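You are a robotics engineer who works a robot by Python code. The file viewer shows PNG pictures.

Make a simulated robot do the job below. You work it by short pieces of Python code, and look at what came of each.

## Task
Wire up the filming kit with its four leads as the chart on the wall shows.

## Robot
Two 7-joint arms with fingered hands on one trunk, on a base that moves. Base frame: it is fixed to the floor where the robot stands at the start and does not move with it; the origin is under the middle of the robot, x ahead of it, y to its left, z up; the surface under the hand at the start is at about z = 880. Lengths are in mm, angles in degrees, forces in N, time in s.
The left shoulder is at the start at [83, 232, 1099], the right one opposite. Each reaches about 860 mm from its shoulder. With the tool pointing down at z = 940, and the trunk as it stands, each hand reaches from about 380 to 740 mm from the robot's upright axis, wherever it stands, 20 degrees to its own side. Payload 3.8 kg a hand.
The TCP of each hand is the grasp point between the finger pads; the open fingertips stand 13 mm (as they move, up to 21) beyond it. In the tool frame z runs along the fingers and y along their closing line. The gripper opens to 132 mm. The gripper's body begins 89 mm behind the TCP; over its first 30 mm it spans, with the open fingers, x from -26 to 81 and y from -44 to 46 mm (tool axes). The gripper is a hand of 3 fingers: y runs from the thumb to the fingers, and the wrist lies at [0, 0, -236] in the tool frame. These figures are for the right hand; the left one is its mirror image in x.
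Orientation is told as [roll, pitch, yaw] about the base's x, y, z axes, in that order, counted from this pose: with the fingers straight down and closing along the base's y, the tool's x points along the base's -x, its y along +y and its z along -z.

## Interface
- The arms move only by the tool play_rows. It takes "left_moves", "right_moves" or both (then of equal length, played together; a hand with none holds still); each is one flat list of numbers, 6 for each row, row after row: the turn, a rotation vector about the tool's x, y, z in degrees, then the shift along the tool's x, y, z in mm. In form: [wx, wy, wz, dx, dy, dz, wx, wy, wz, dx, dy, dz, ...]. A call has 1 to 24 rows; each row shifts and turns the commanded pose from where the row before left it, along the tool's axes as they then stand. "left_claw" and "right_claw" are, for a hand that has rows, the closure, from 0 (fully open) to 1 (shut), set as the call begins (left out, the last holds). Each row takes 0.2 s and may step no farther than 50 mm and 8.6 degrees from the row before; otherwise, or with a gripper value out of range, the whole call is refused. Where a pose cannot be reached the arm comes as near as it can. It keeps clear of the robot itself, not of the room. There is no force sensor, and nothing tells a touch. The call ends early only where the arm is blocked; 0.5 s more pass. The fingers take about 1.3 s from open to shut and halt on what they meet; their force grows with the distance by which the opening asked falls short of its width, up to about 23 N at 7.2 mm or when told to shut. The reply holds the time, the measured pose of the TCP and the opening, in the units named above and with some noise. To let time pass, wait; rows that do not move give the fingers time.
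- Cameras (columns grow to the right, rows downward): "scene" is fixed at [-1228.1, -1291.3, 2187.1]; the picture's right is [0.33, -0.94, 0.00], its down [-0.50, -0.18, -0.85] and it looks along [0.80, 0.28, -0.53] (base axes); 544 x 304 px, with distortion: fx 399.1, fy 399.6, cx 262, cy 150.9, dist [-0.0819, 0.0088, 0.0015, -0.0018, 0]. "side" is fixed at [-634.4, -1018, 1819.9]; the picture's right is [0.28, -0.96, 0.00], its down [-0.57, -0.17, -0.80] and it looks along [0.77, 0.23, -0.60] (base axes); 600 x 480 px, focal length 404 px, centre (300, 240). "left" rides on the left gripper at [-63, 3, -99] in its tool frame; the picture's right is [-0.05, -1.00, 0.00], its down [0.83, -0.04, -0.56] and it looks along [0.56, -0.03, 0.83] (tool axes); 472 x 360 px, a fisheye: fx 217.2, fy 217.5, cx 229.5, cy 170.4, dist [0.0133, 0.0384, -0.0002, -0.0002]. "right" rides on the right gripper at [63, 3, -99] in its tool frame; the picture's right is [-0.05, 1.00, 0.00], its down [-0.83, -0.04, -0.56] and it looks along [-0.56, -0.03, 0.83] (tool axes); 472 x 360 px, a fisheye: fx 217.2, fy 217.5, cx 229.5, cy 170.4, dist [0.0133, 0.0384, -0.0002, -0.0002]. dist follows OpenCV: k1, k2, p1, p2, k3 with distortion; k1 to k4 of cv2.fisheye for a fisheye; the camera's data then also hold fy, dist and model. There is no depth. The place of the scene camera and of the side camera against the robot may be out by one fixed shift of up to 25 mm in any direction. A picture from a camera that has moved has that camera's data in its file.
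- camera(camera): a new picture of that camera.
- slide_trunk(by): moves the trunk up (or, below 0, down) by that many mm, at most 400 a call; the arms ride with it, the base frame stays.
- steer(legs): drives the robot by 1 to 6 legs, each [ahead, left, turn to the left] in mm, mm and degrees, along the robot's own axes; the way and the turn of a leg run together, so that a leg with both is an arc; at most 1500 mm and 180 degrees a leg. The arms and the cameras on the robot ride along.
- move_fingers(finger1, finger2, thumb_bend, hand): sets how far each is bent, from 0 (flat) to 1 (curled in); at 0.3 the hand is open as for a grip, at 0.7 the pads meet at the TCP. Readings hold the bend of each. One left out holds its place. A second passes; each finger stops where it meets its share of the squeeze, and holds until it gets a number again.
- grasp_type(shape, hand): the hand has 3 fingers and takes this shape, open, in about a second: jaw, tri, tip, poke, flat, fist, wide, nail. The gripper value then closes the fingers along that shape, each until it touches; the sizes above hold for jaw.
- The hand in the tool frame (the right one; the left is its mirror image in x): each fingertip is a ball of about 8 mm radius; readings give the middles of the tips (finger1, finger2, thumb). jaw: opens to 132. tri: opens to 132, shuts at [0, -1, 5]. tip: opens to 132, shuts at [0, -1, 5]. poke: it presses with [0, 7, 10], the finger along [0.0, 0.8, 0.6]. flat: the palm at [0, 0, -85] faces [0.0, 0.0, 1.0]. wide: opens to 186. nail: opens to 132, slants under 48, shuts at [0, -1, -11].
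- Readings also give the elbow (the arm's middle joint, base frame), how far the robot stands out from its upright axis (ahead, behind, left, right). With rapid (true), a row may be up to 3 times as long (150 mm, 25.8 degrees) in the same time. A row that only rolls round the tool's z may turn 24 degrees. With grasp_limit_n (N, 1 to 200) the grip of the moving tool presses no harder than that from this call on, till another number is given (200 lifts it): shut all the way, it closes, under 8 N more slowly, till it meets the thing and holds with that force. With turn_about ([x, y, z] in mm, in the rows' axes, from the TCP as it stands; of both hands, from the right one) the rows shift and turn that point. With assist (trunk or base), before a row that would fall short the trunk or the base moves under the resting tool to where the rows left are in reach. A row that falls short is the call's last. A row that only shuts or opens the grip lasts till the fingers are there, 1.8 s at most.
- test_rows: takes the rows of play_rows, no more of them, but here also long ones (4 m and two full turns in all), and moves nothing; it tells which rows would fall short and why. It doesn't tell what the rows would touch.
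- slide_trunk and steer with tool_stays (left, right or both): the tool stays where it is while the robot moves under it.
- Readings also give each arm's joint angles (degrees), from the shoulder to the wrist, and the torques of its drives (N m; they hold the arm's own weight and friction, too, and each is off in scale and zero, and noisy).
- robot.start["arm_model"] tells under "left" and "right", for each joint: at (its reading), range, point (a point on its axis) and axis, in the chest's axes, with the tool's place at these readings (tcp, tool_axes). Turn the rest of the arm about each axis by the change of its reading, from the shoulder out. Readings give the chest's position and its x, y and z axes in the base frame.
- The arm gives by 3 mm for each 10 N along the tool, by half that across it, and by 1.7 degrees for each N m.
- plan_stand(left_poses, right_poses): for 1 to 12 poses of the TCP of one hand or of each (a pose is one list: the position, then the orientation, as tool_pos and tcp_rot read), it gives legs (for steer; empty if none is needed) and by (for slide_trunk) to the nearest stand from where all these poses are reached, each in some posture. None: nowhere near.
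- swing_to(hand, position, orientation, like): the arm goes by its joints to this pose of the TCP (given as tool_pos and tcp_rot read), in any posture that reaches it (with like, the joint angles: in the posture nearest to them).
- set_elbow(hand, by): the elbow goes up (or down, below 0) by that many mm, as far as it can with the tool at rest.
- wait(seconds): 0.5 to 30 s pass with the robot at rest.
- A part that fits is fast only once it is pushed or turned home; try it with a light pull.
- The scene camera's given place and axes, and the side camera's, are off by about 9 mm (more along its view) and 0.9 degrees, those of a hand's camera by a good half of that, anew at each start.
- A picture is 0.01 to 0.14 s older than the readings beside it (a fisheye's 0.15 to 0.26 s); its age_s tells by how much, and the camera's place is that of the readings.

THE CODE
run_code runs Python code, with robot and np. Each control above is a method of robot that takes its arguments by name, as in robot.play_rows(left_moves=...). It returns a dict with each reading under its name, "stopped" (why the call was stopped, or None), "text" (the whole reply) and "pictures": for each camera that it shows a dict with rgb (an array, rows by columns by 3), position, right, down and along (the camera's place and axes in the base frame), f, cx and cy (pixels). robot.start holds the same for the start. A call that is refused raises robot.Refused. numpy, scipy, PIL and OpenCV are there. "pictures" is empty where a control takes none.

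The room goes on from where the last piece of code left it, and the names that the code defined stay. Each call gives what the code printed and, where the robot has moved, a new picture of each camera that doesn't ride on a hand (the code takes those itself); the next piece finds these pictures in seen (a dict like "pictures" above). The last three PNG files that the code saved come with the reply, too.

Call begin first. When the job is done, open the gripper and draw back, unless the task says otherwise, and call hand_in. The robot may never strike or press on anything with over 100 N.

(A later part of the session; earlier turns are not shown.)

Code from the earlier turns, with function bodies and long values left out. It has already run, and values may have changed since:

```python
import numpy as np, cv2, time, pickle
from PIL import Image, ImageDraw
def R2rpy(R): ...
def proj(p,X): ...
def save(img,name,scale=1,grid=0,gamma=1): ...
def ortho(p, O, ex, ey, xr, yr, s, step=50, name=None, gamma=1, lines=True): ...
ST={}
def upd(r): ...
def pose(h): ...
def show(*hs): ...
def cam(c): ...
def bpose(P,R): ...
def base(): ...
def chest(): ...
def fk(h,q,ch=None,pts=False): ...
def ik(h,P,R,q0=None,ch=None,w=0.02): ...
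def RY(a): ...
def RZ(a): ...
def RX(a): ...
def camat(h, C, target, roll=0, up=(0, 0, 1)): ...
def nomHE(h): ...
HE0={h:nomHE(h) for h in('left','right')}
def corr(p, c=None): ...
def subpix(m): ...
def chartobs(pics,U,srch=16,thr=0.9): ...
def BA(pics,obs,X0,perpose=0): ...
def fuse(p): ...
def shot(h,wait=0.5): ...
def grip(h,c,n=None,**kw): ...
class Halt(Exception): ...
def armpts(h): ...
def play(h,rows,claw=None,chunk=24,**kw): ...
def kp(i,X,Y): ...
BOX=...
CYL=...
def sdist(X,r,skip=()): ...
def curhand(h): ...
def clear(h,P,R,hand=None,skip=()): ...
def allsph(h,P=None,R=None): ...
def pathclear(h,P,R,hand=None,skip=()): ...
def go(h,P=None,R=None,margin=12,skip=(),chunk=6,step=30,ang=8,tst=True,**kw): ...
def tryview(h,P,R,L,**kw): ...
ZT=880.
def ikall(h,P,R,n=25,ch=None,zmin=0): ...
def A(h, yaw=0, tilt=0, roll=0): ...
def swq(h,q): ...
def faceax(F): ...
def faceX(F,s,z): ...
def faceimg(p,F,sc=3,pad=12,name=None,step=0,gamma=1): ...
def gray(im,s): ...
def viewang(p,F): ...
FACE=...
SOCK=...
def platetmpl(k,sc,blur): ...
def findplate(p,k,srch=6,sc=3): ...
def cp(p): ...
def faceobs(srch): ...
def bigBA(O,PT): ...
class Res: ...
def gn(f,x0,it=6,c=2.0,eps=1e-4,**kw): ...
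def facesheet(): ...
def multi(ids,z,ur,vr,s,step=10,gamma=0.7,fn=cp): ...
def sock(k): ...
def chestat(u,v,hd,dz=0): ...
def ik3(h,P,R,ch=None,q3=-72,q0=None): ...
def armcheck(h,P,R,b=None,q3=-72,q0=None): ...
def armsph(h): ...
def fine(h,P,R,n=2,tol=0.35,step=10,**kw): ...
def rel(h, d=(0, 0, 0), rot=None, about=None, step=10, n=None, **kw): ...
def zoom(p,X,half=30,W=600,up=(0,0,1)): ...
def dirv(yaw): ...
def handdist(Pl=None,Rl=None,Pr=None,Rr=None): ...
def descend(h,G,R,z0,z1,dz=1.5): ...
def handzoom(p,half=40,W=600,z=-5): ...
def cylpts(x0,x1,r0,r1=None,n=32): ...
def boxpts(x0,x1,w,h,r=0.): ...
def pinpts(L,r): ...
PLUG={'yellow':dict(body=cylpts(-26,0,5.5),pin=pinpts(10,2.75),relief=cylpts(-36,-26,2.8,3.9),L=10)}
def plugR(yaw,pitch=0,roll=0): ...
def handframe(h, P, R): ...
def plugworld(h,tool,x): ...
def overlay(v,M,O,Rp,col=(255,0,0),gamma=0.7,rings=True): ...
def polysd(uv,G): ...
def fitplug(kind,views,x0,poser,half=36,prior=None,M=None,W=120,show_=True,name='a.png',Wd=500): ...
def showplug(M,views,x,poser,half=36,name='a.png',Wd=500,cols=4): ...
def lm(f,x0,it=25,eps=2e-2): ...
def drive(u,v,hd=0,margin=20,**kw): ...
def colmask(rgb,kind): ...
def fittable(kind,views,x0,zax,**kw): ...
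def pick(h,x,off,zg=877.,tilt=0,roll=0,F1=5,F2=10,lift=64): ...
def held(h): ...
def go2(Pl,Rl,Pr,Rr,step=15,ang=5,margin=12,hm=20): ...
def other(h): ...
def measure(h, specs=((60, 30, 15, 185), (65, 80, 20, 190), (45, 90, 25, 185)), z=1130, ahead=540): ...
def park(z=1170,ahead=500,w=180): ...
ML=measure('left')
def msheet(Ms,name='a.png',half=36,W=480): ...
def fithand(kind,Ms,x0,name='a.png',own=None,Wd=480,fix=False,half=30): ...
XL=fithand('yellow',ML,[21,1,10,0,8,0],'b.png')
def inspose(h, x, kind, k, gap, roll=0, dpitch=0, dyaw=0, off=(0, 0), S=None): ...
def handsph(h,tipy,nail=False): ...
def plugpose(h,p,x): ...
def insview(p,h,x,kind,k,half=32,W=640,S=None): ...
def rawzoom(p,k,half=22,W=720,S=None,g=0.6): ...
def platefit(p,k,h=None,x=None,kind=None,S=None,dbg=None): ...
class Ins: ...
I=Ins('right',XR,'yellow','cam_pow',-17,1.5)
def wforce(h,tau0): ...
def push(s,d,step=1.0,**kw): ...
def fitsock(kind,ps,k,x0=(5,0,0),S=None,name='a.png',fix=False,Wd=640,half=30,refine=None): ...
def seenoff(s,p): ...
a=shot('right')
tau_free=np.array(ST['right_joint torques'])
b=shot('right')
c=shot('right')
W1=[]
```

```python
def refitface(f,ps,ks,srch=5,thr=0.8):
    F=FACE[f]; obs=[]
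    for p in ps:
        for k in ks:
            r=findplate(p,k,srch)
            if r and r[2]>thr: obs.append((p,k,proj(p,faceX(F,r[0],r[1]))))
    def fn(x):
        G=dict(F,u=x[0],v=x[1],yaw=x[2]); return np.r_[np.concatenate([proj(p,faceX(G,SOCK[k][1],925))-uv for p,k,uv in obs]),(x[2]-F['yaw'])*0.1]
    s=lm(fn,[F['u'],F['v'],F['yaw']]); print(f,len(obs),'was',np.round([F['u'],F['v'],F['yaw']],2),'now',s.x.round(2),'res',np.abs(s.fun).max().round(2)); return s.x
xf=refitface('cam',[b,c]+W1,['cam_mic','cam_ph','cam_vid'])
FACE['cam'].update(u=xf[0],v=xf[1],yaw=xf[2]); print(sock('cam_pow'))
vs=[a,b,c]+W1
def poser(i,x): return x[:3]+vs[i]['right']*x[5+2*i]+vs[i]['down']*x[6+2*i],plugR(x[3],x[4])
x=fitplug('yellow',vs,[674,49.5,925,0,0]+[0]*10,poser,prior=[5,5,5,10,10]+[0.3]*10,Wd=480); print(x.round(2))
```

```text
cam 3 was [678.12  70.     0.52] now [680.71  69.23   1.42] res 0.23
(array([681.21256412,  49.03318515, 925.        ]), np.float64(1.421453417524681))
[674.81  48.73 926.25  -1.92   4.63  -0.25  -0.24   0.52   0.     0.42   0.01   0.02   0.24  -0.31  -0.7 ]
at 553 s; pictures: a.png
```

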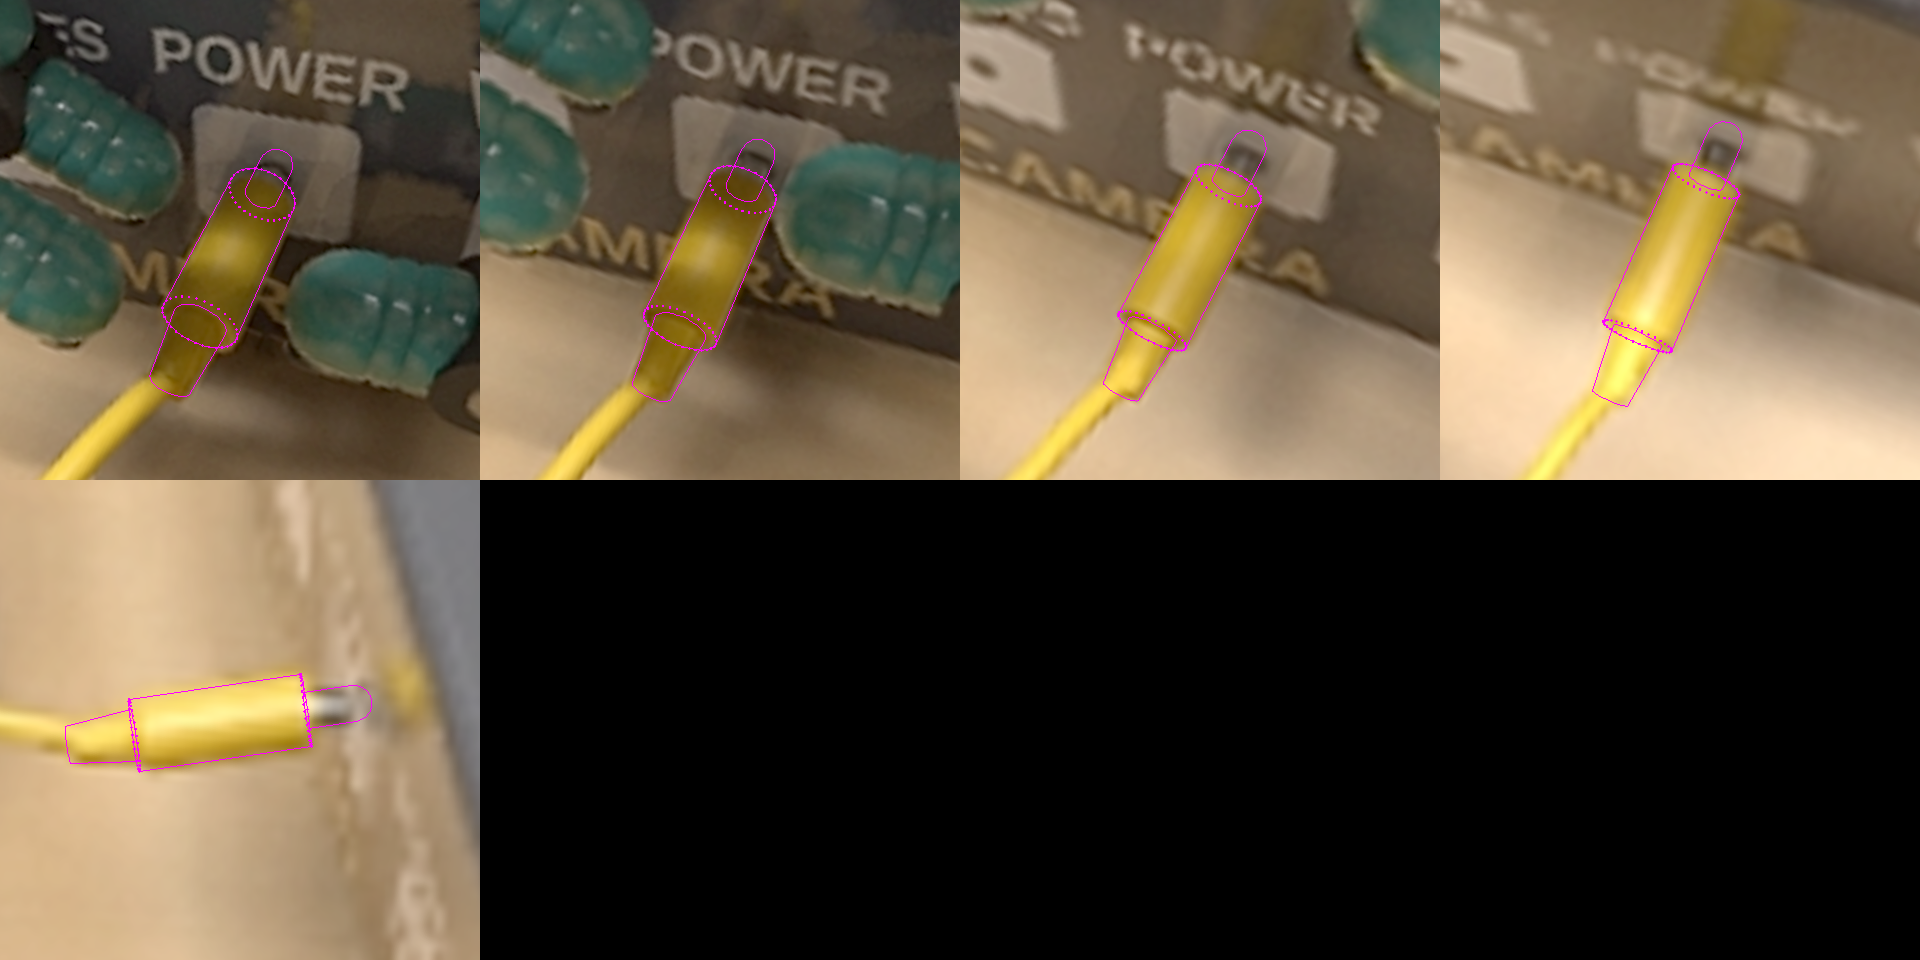

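```python
def setbox():
    def bx(f,w,dep,ztop):
        F=FACE[f]; c=faceX(F,CEN[f],0)+dirv(F['yaw'])*dep/2; BOX[f]=(c[0]-dep/2,c[0]+dep/2,c[1]-w/2,c[1]+w/2,ZT,ztop,F['yaw'])
    bx('cam',185,110,983); bx('bat',137,107,989); bx('mic',87,107,956); bx('lamp',87,107,956); bx('mon',127,107,958)
    F=FACE['mic']; c=faceX(F,CEN['mic'],0)+dirv(F['yaw'])*53.5; CYL['michead']=(c[0],c[1],22,1005,1112); BOX['micpost']=(c[0]-6,c[0]+6,c[1]-6,c[1]+6,ZT,1010,0)
    F=FACE['lamp']; c=faceX(F,CEN['lamp'],0)+dirv(F['yaw'])*53.5; BOX['panel']=(c[0]-8.5,c[0]+8.5,c[1]-60,c[1]+60,1008,1097,F['yaw']); BOX['lpost']=(c[0]-6,c[0]+6,c[1]-6,c[1]+6,ZT,1012,0)
CEN={'cam':-2.7,'bat':-0.6,'mic':SOCK['mic_out'][1],'lamp':SOCK['lamp_pow'][1],'mon':1.5}; setbox()
print({k:np.round(BOX[k],1).tolist() for k in('cam','bat','mic','lamp','mon','panel')},CYL['michead'])
go('right',[620,-60,1150],A('right',50,10)); go('right',[480,-200,1170],A('right',20,20))
drive(-170,0,0); held('left'); park(z=1100); ML=measure('left',z=1050); park(z=1080)
XL=fithand('yellow',ML,XL[:6],'a.png')
```

```text
{'cam': [680.6, 790.6, -19.2, 165.8, 880.0, 983.0, 1.4], 'bat': [487.2, 594.2, -127.8, 9.2, 880.0, 989.0, 0.1], 'mic': [508.7, 615.7, 89.0, 176.0, 880.0, 956.0, 5.6], 'lamp': [651.2, 758.2, -205.0, -118.0, 880.0, 956.0, -7.6], 'mon': [832.3, 939.3, -196.0, -69.0, 880.0, 958.0, 1.0], 'panel': [696.2, 713.2, -221.5, -101.5, 1008.0, 1097.0, -7.6]} (np.float64(562.2251525206435), np.float64(132.4697737730749), 22, 1005, 1112)
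Traceback (most recent call last):
  File "code83", line 10, in <module>
    go('right',[620,-60,1150],A('right',50,10)); go('right',[480,-200,1170],A('right',20,20))
    ~~^^^^^^^^^^^^^^^^^^^^^^^^^^^^^^^^^^^^^^^^^
Halt: path too near: (5.4, 'panel', [0, -75, 4])
at 553 s; pictures: none, as the robot has not moved
```

```python
go('right',[630,-45,1135],A('right',70,3),margin=8); go('right',[480,-200,1170],A('right',20,20))
drive(-170,0,0); held('left'); park(z=1100); ML=measure('left',z=1050); park(z=1080)
XL=fithand('yellow',ML,XL[:6],'a.png')
```

```text
38.2 3.6 131.8
38.7 3.6 131.8
55.5 3.6 131.8
left [21.2   3.63 10.4   4.74  7.3   0.  ] view offs [-0.14 -0.21  0.32  0.33 -0.14 -0.33] tip [31.09  4.45 11.67]
at 578 s; pictures: scene, side, a.png
```

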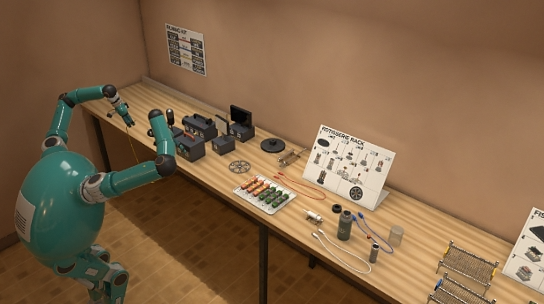

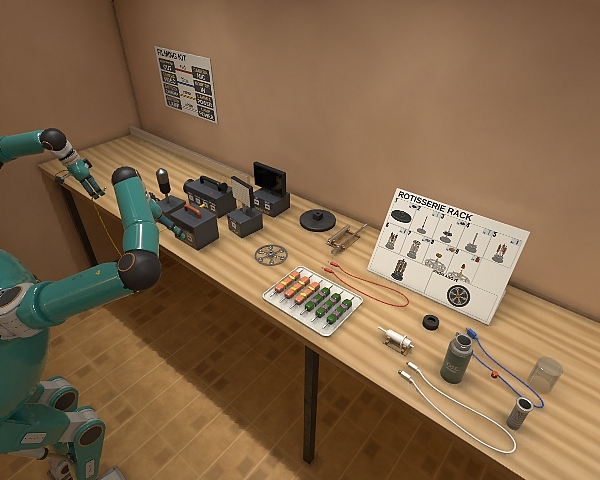

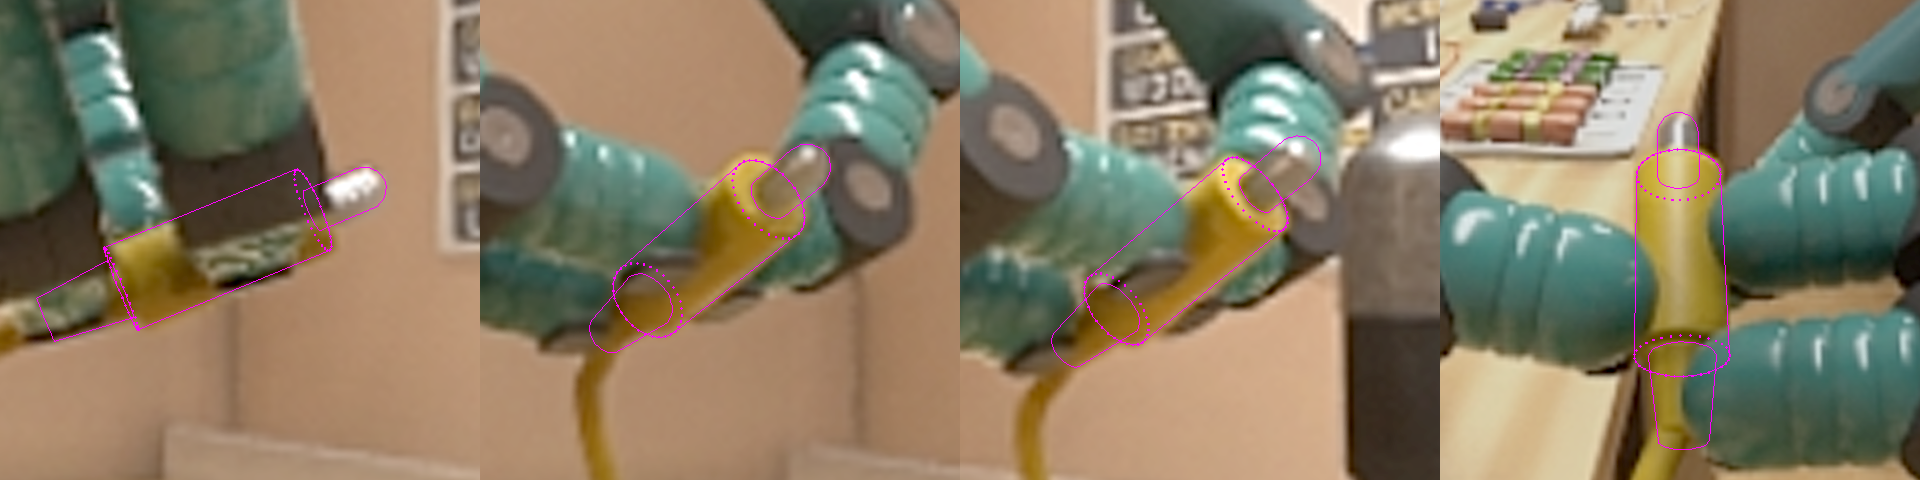

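```python
XL=np.array([21.2,3.85,10.6,3.7,8.0,0])
P,R=inspose('left',XL,'yellow','bat_cam',10)
print(P.round(1),armcheck('left',P,R),[clear('left',*inspose('left',XL,'yellow','bat_cam',g)) for g in(0,-4,-10)])
Ro=A('right',88,42); Po=np.array([474,-262,962])-Ro@HE0['right'][1]
go('right',[400,-260,1050],A('right',50,30)); grip('right',0.9)
print(Po.round(),armcheck('right',Po,Ro),clear('right',Po,Ro),handdist(P,R,Po,Ro))
go('left',P+[-50,30,90],R,step=15,ang=5); go('left',P+[-15,0,10],R,step=15); held('left')
go('right',Po+[-30,-30,50],Ro); go('right',Po,Ro,margin=8); show()
a=fine('left',P,R,n=1); o=shot('right',0)
save(np.hstack([insview(a,'left',XL,'yellow','bat_cam',35,700),insview(o,'left',XL,'yellow','bat_cam',35,700) if False else rawzoom(o,'bat_cam',40,700)]),'a.png')
```

```text
[444.5 -29.  917.5] ([123, 13, -72, 24, 95, -102, -55], np.float64(0.0), [225.0, 129.0, 1124.0], 90, 'bath') [(2.2, 'bat', [12, 35, -76]), (-1.7, 'bat', [12, 35, -76]), (-7.2, 'bat', [12, 35, -76])]
[ 481. -149.  931.] ([105, 61, -72, 63, 131, -72, -159], np.float64(0.0), [194.0, -410.0, 1103.0], 164, 'bat') (10.6, 'bat', [0, -12, 4]) 43.0
left pos [430.7 -28.8 927. ] rpy [  0.8  -8.1 176.5] open 3.6 q [125, 19, -81, 37, 106, -99, -48] elb [ 232.  159. 1139.]
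right pos [ 481.7 -150.3  929.2] rpy [  0.4 -41.8  87.3] open 13.4 q [103, 60, -67, 63, 128, -74, -157] elb [ 196. -406. 1095.]
base [-166.   -4.] 0.1 trunk [-384.0, 98.0] t 592.1
at 594 s; pictures: scene, side, a.png
```

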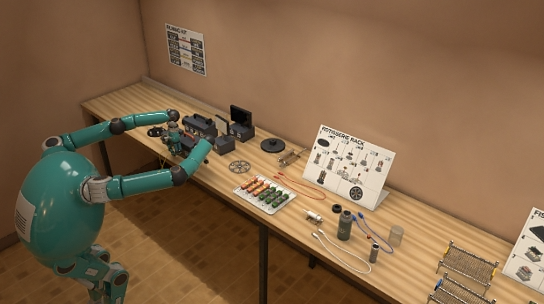

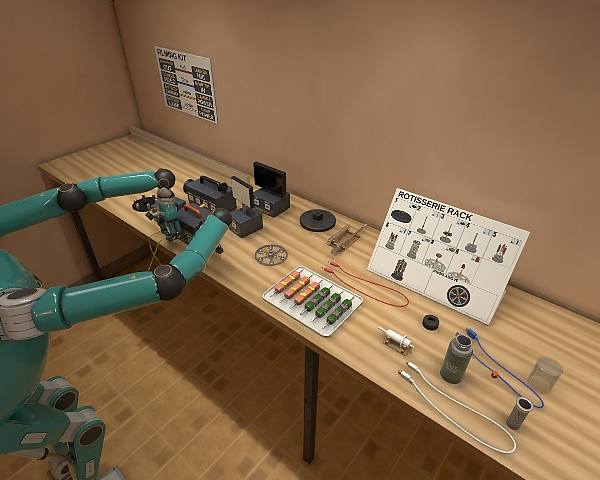

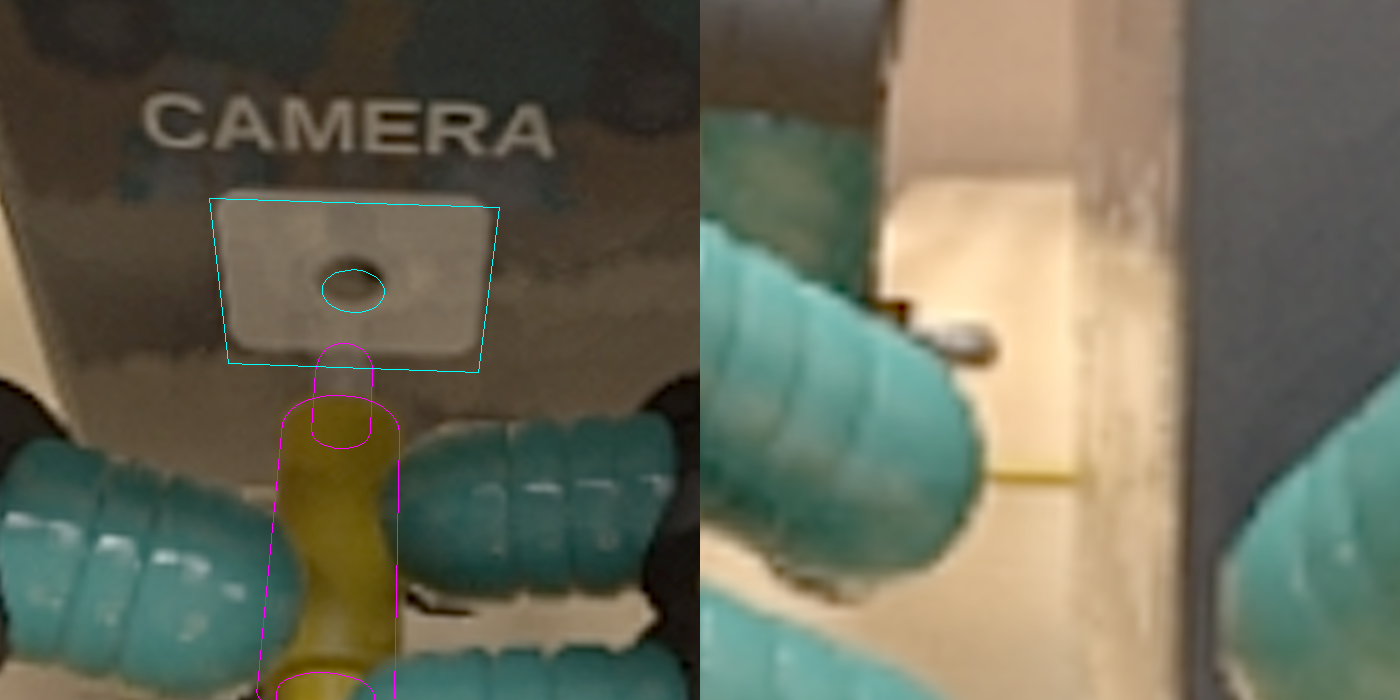

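```python
go('left',P+[-15,0,5],R,step=10); go('right',Po+[-20,-30,20],Ro,margin=8)
drive(-80,-20,0,tool_stays='both'); held('left')
Ro=A('right',88,31); Po=np.array([476,-255,962])-Ro@HE0['right'][1]; print(Po.round(),clear('right',Po,Ro))
go('right',Po,Ro,margin=8); show()
P,R=inspose('left',XL,'yellow','bat_cam',6,0,4); fine('left',P,R,n=1)
J=Ins('left',XL,'yellow','bat_cam',0,4); J.look(); J.to(4); J.to(3); J.to(2)
def tau(h,n=4): return np.mean([upd(robot.wait(seconds=0.5))[h+'_joint torques'] for i in range(n)],0)
J.tau0=tau('left'); print(J.tau0)
o=shot('right',0)
def sideov(o,s,half=30,W=700):
    S0,yaw=s.S; v=zoom(o,S0+RZ(yaw)@[-10,0,0],half,W); O,Rp=plugworld(s.h,s.p['toolf'],s.x)
    im=Image.fromarray(overlay(v,PLUG[s.kind],O,Rp,(255,0,255),rings=False)); d=ImageDraw.Draw(im)
    d.line([tuple(t) for t in proj(v,np.array([S0-dirv(yaw)*40,S0+dirv(yaw)*10]))],fill=(0,255,255)); d.line([tuple(t) for t in proj(v,np.array([S0-[0,0,12],S0+[0,0,12]]))],fill=(0,255,255))
    return np.array(im)
save(np.hstack([insview(J.p,'left',XL,'yellow','bat_cam',28,700),sideov(o,J)]),'a.png')
```

```text
[ 483. -150.  910.] (11.6, 'table', [12, 15, 4])
left pos [428.3 -30.1 921.6] rpy [  0.4  -8.5 176.3] open 3.6 q [124, 36, -81, 77, 110, -92, -26] elb [ 323.  235. 1155.]
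right pos [ 480.5 -151.4  908.1] rpy [ -0.3 -31.   88.1] open 13.4 q [104, 71, -71, 93, 117, -67, -137] elb [ 246. -470. 1114.]
base [-81. -19.] -0.4 trunk [-382.0, 99.0] t 600.5
tip(depth,left,up): est [-7.12  0.02  0.6 ] seen [-7.12  0.02  0.6 ] read [-7.06  0.22  0.67] plate [-0.2   0.13] rms 6 vis 0.86 open 3.6
tip(depth,left,up): est [-3.61 -0.17 -0.37] seen [-3.21 -0.17 -0.73] read [-2.67  1.06 -0.15] plate [-1.22  1.12] rms 6 vis 0.77 open 3.6
tip(depth,left,up): est [-3.21  0.08 -0.26] seen [-3.22  0.1  -0.36] read [-2.96 -0.32 -0.12] plate [0.42 0.5 ] rms 6 vis 0.79 open 3.6
tip(depth,left,up): est [-1.92  0.02 -0.14] seen [-1.63  0.07 -0.48] read [-1.39  0.   -0.25] plate [0.08 0.48] rms 6 vis 0.75 open 3.6
[18.9975  6.2925  6.2425 -0.5875  0.1425 -0.0675 -0.215 ]
at 608 s; pictures: scene, side, a.png
```

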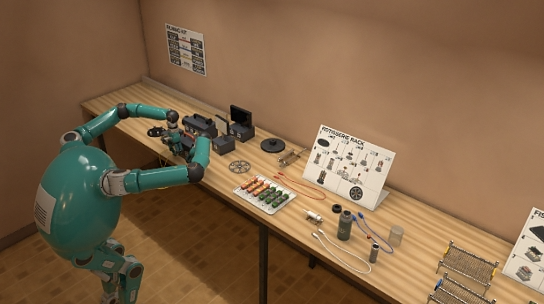

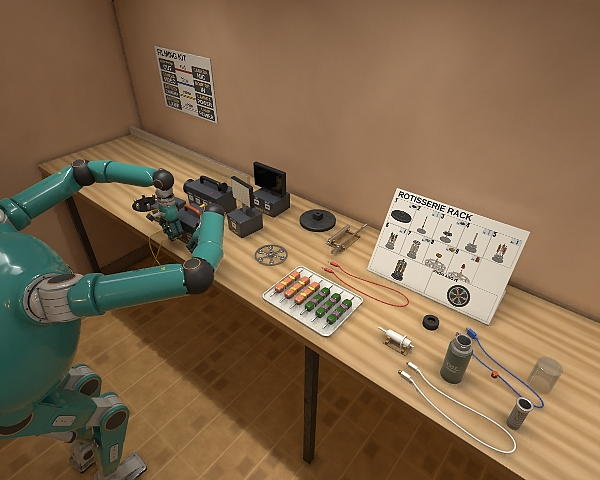

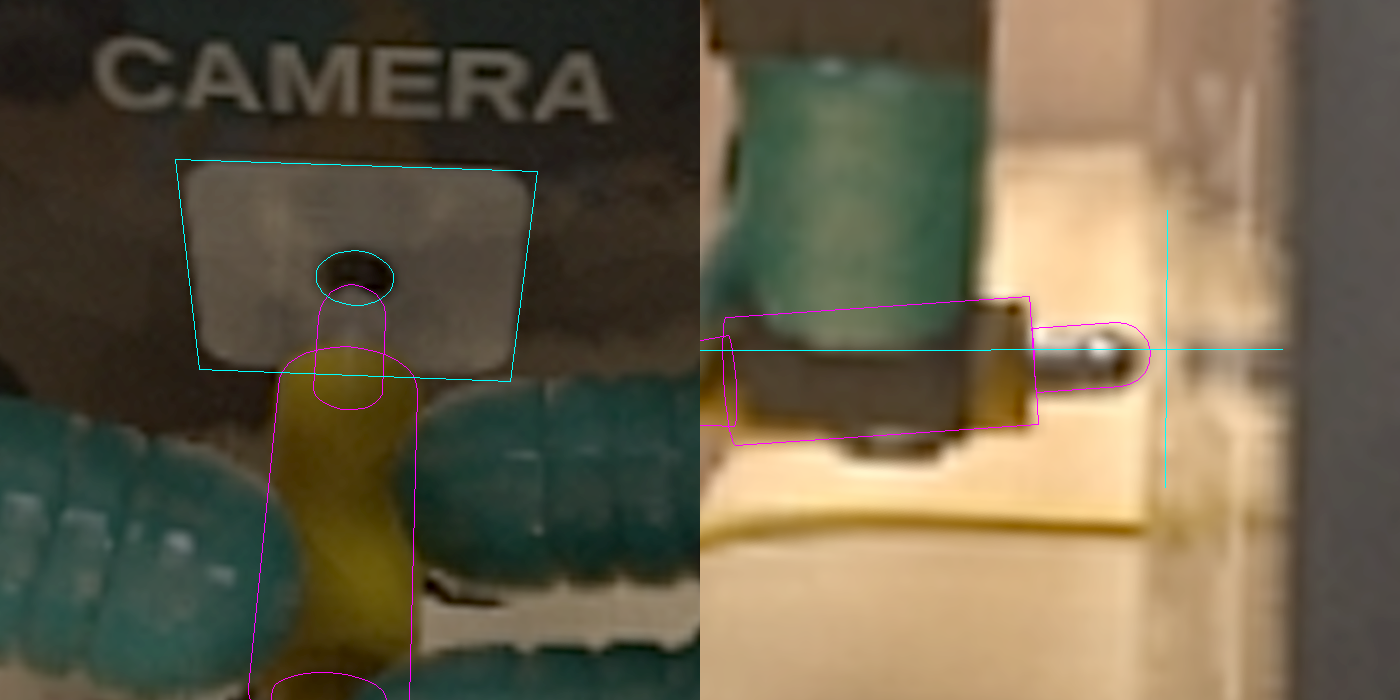

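```python
J.off=(0,0.4); J.to(0.5); SV=[]
def stepin(s,d,obs=True):
    s.push(d)
    if obs: o=fuse(cam(other(s.h))); SV.append(o)
for i in range(5): stepin(J,[1.3,0,0])
def sidesheet(s,n=5,name='b.png',half=20,W=380):
    save(np.hstack([rawzoom(o,s.k,half,W,(s.S[0]-dirv(s.S[1])*6,s.S[1]),0.7) for o in SV[-n:]]),name)
J.sheet(5,W=380,half=20); sidesheet(J)
```

```text
tip(depth,left,up): est [-0.26 -0.1   0.55] seen [-0.17 -0.09  0.44] read [-0.14 -0.44  0.45] plate [0.35 0.04] rms 6 vis 0.71 open 3.6
tip(depth,left,up): est [ 1.04 -0.1   0.55] seen [-0.03  0.34  0.74] read [0.07 0.94 0.86] plate [-0.6   0.22] rms 6 vis 0.68 open 3.6
   force on socket [ 0.5  0.8 -0.4]
tip(depth,left,up): est [ 2.34 -0.1   0.55] seen [1.22 0.2  0.4 ] read [1.43 0.61 0.61] plate [-0.41  0.43] rms 6 vis 0.66 open 3.6
   force on socket [2.  0.5 0.1]
tip(depth,left,up): est [ 3.64 -0.1   0.55] seen [ 1.84 -0.14  0.21] read [1.66 0.44 0.07] plate [-0.58 -0.33] rms 6 vis 0.67 open 3.6
   force on socket [ 3.1  0.4 -0.3]
tip(depth,left,up): est [ 4.94 -0.1   0.55] seen [ 2.52 -0.13  0.64] read [2.76 0.69 0.89] plate [-0.81  0.51] rms 7 vis 0.61 open 3.5
   force on socket [ 3.9 -0.   0.6]
tip(depth,left,up): est [ 6.24 -0.1   0.55] seen [ 4.34 -0.41 -0.4 ] read [ 4.98 -0.31  0.18] plate [-0.06  1.28] rms 7 vis 0.57 open 3.5
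   force on socket [ 5.3 -0.1 -0.4]
at 615 s; pictures: scene, side, a.png, b.png
```

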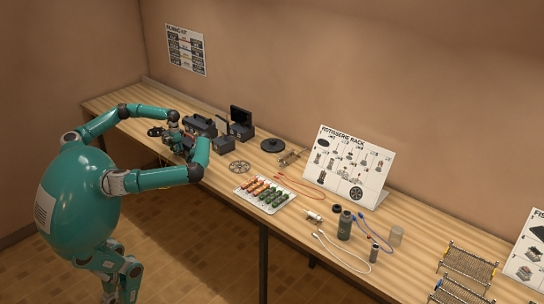

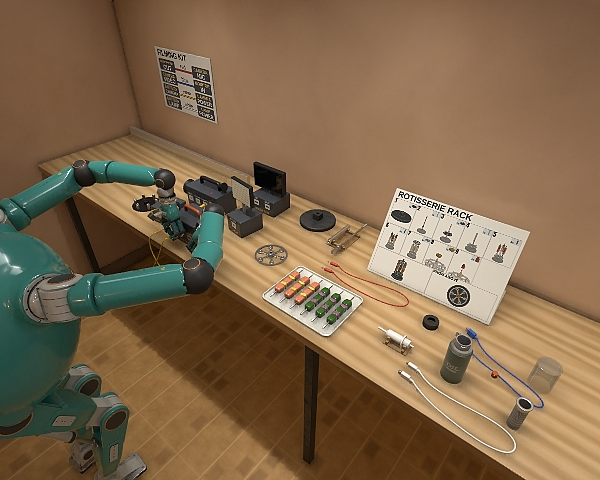

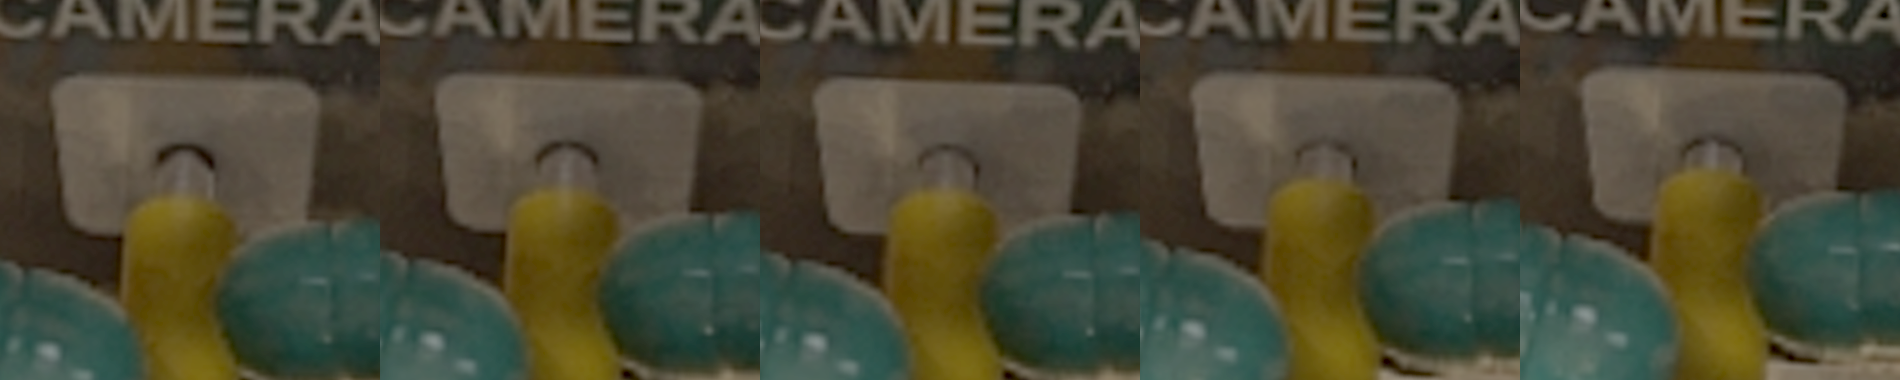

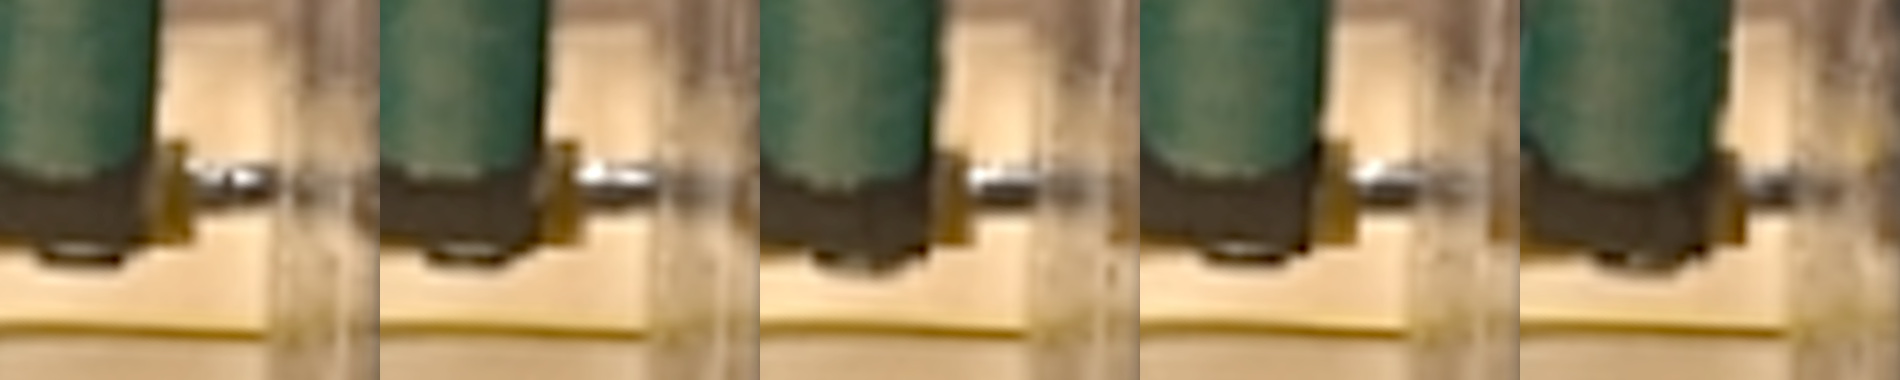

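```python
for i in range(4): stepin(J,[1.3,0,0])
J.sheet(5,W=380,half=20); sidesheet(J)
```

```text
tip(depth,left,up): est [ 7.54 -0.1   0.55] seen [ 4.85 -0.5  -0.23] read [ 5.04  0.27 -0.03] plate [-0.76  0.41] rms 6 vis 0.57 open 3.5
   force on socket [ 6.7 -0.3 -0.7]
tip(depth,left,up): est [ 8.84 -0.1   0.55] seen [ 4.55 -0.55  0.41] read [5.29 0.06 1.09] plate [-0.58  1.52] rms 7 vis 0.52 open 3.5
   force on socket [ 7.5 -0.3 -0.6]
tip(depth,left,up): est [10.14 -0.1   0.55] seen [ 6.25 -0.76 -0.92] read [ 6.54 -0.38 -0.64] plate [-0.37  0.6 ] rms 7 vis 0.54 open 3.5
   force on socket [ 8.5 -0.8 -0.7]
tip(depth,left,up): est [11.44 -0.1   0.55] seen [ 6.74 -0.98 -0.11] read [ 7.07 -0.3   0.21] plate [-0.66  0.69] rms 7 vis 0.49 open 3.5
   force on socket [ 8.6 -0.8 -0.7]
at 619 s; pictures: scene, side, a.png, b.png
```

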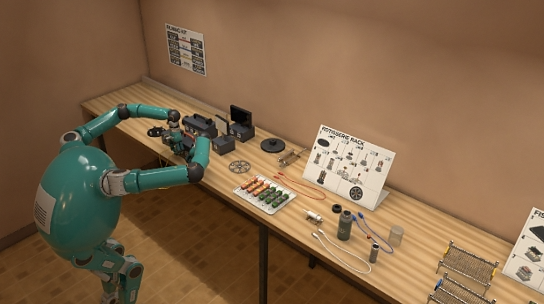

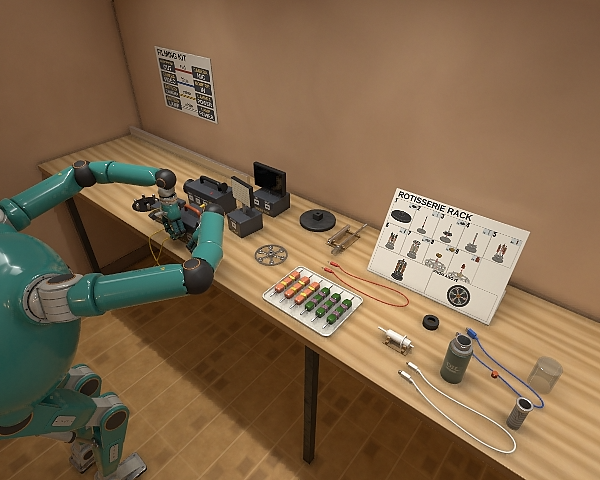

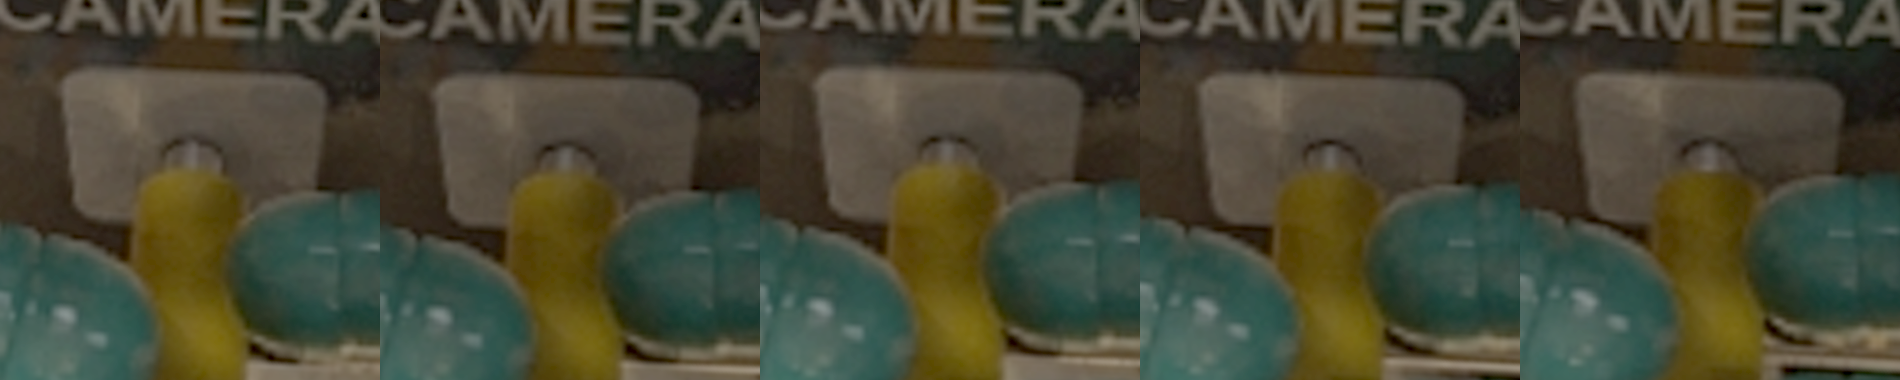

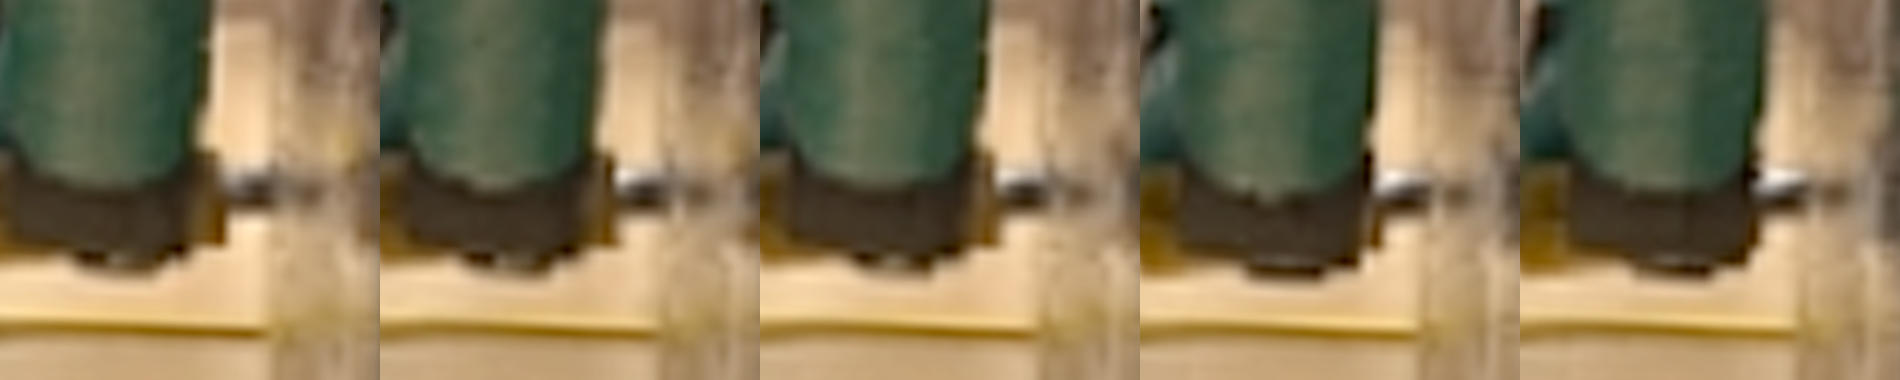

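```python
J.push([-4,0,-0.3]); J.push([-0.8,0,0])
grip('left',0.83); a=shot('left'); tl_free=tau('left'); print(tl_free,J.tau0)
rel('left',[-4,0,35],step=5); b=shot('left'); o=shot('right',0)
S0,yaw=sock('bat_cam')
v=ortho(o,S0,[1,0,0],[0,0,1],(-55,15),(-25,20),14,5,'b.png',0.8,False)
save(np.hstack([rawzoom(p,'bat_cam',35,640) for p in (a,b)]),'a.png')
```

```text
tip(depth,left,up): est [ 7.44 -0.1   0.25] seen [ 6.55 -0.54 -0.27] read [ 6.41  0.41 -0.36] plate [-0.95 -0.25] rms 8 vis 0.53 open 3.5
   force on socket [ 1.1  0.1 -2.1]
tip(depth,left,up): est [ 6.64 -0.1   0.25] seen [ 6.52 -0.55 -0.3 ] read [ 6.36  0.39 -0.41] plate [-0.95 -0.29] rms 7 vis 0.53 open 3.5
   force on socket [ 0.9 -0.1 -2.4]
[19.06    6.52    6.11   -0.6125  0.14   -0.0625 -0.2025] [18.9975  6.2925  6.2425 -0.5875  0.1425 -0.0675 -0.215 ]
at 628 s; pictures: scene, side, b.png, a.png
```

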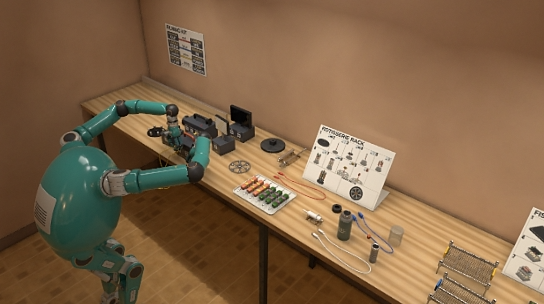

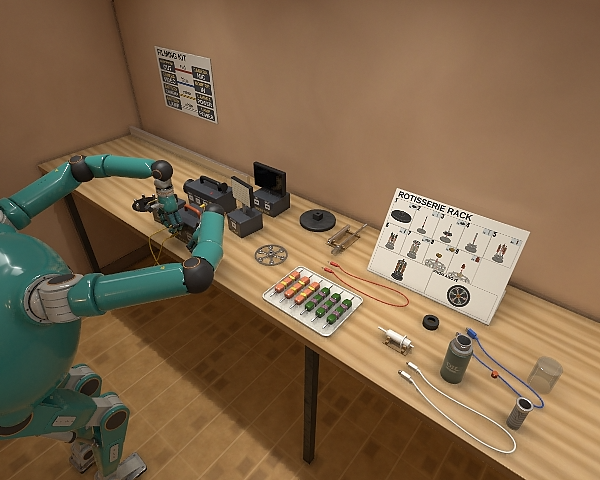

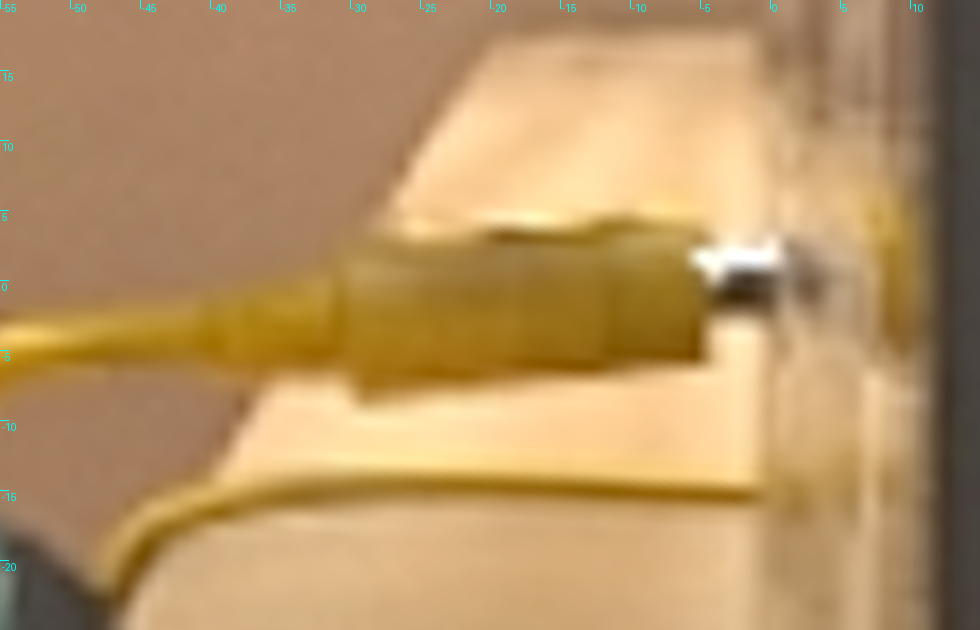

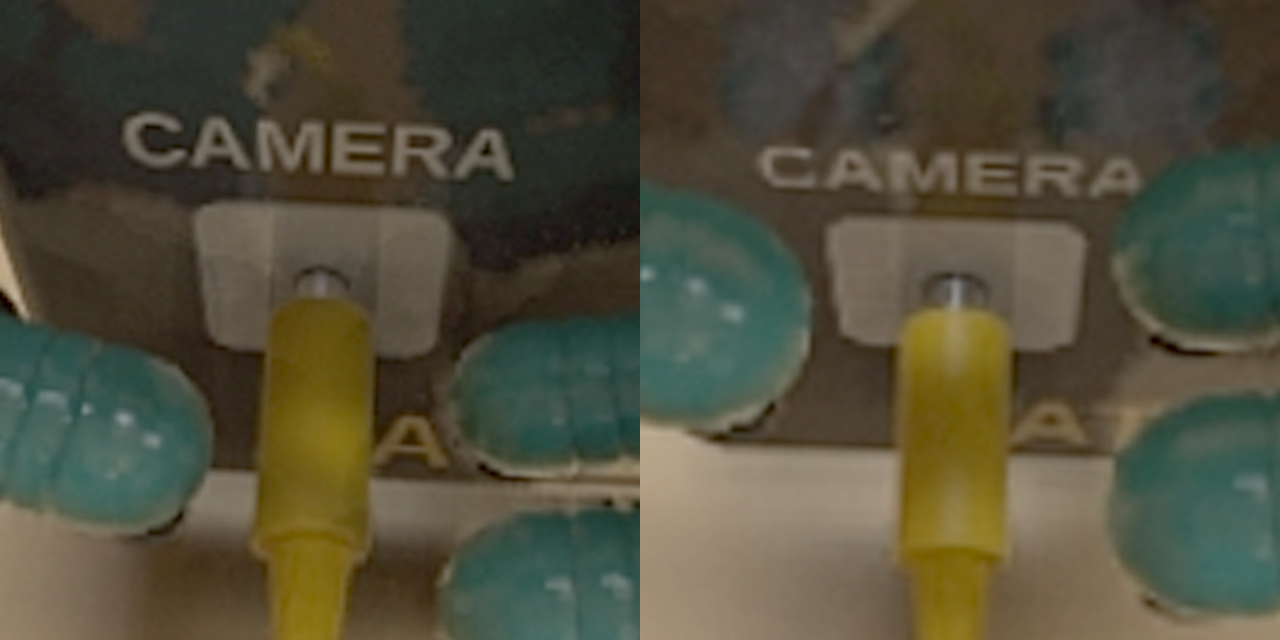

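```python
def regrasp(h,kind,k,gapb,pitch=5,yaw=0,off=21.5,lean=6,roll=0,zh=10.5,side=0.,S=None):
    S0,fy=sock(k) if S is None else S; Rp=plugR(fy+yaw,pitch,-roll); O=S0+RZ(fy)@[0,side,0]-Rp@[gapb,0,0]
    x=np.array([off,1.5 if h=='left' else -1.5,zh-off*np.sin(np.radians(lean)),0,-lean,0])
    H=Rp@plugR(*x[3:6]).T; return O-H@x[:3],H@A(h),x
P,R,X2=regrasp('left','yellow','bat_cam',5.1,5); print(P.round(1),R2rpy(R).round(1),clear('left',P,R),X2)
go('left',P+[-2,0,25],R,margin=1); fine('left',P+[0,0,8],R,n=1)
J=Ins('left',X2,'yellow','bat_cam',0,5); J.look(); J.off=(0,4.9*np.sin(np.radians(5))); J.to(-4.9,step=3); J.to(-4.9); J.tau0=tau('left')
grip('left',1.0,grasp_limit_n=6); J.look(False); print(wforce('left',J.tau0).round(1))
grip('left',1.0,grasp_limit_n=200); J.look(False); print(wforce('left',J.tau0).round(1)); SV.append(shot('right',0))
J.sheet(3); sidesheet(J,1,half=35,W=600)
```

```text
[462.5 -27.9 912.4] [   0.    11.  -179.9] (6.9, 'bat', [12, 41, -16]) [21.5         1.5         8.25263804  0.         -6.          0.        ]
tip(depth,left,up): est [ 6.03 -0.37  6.76] seen [ 6.03 -0.37  6.76] read [5.98 0.05 6.72] plate [-0.42 -0.07] rms 8 vis 0.48 open 22.4
tip(depth,left,up): est [ 4.34 -0.32  1.42] seen [ 3.51 -0.33  2.06] read [3.65 0.54 2.35] plate [-0.85  0.38] rms 8 vis 0.61 open 22.4
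tip(depth,left,up): est [ 4.61 -0.4   0.24] seen [ 4.32 -0.34  0.42] read [ 4.67 -0.48  0.91] plate [0.16 0.73] rms 8 vis 0.63 open 22.4
tip(depth,left,up): est [ 4.61 -0.4   0.24] seen [ 4.2  -0.34  0.87] read [ 4.26 -0.31  0.97] plate [-0.02  0.14] rms 7 vis 0.48 open 5.9
[ 0.2  0.5 -0.1]
tip(depth,left,up): est [ 4.61 -0.4   0.24] seen [ 4.23 -0.39  1.12] read [ 4.22 -0.33  1.11] plate [-0.05 -0.02] rms 7 vis 0.47 open 4.6
[-0.1  0.   0. ]
at 639 s; pictures: scene, side, a.png, b.png
```

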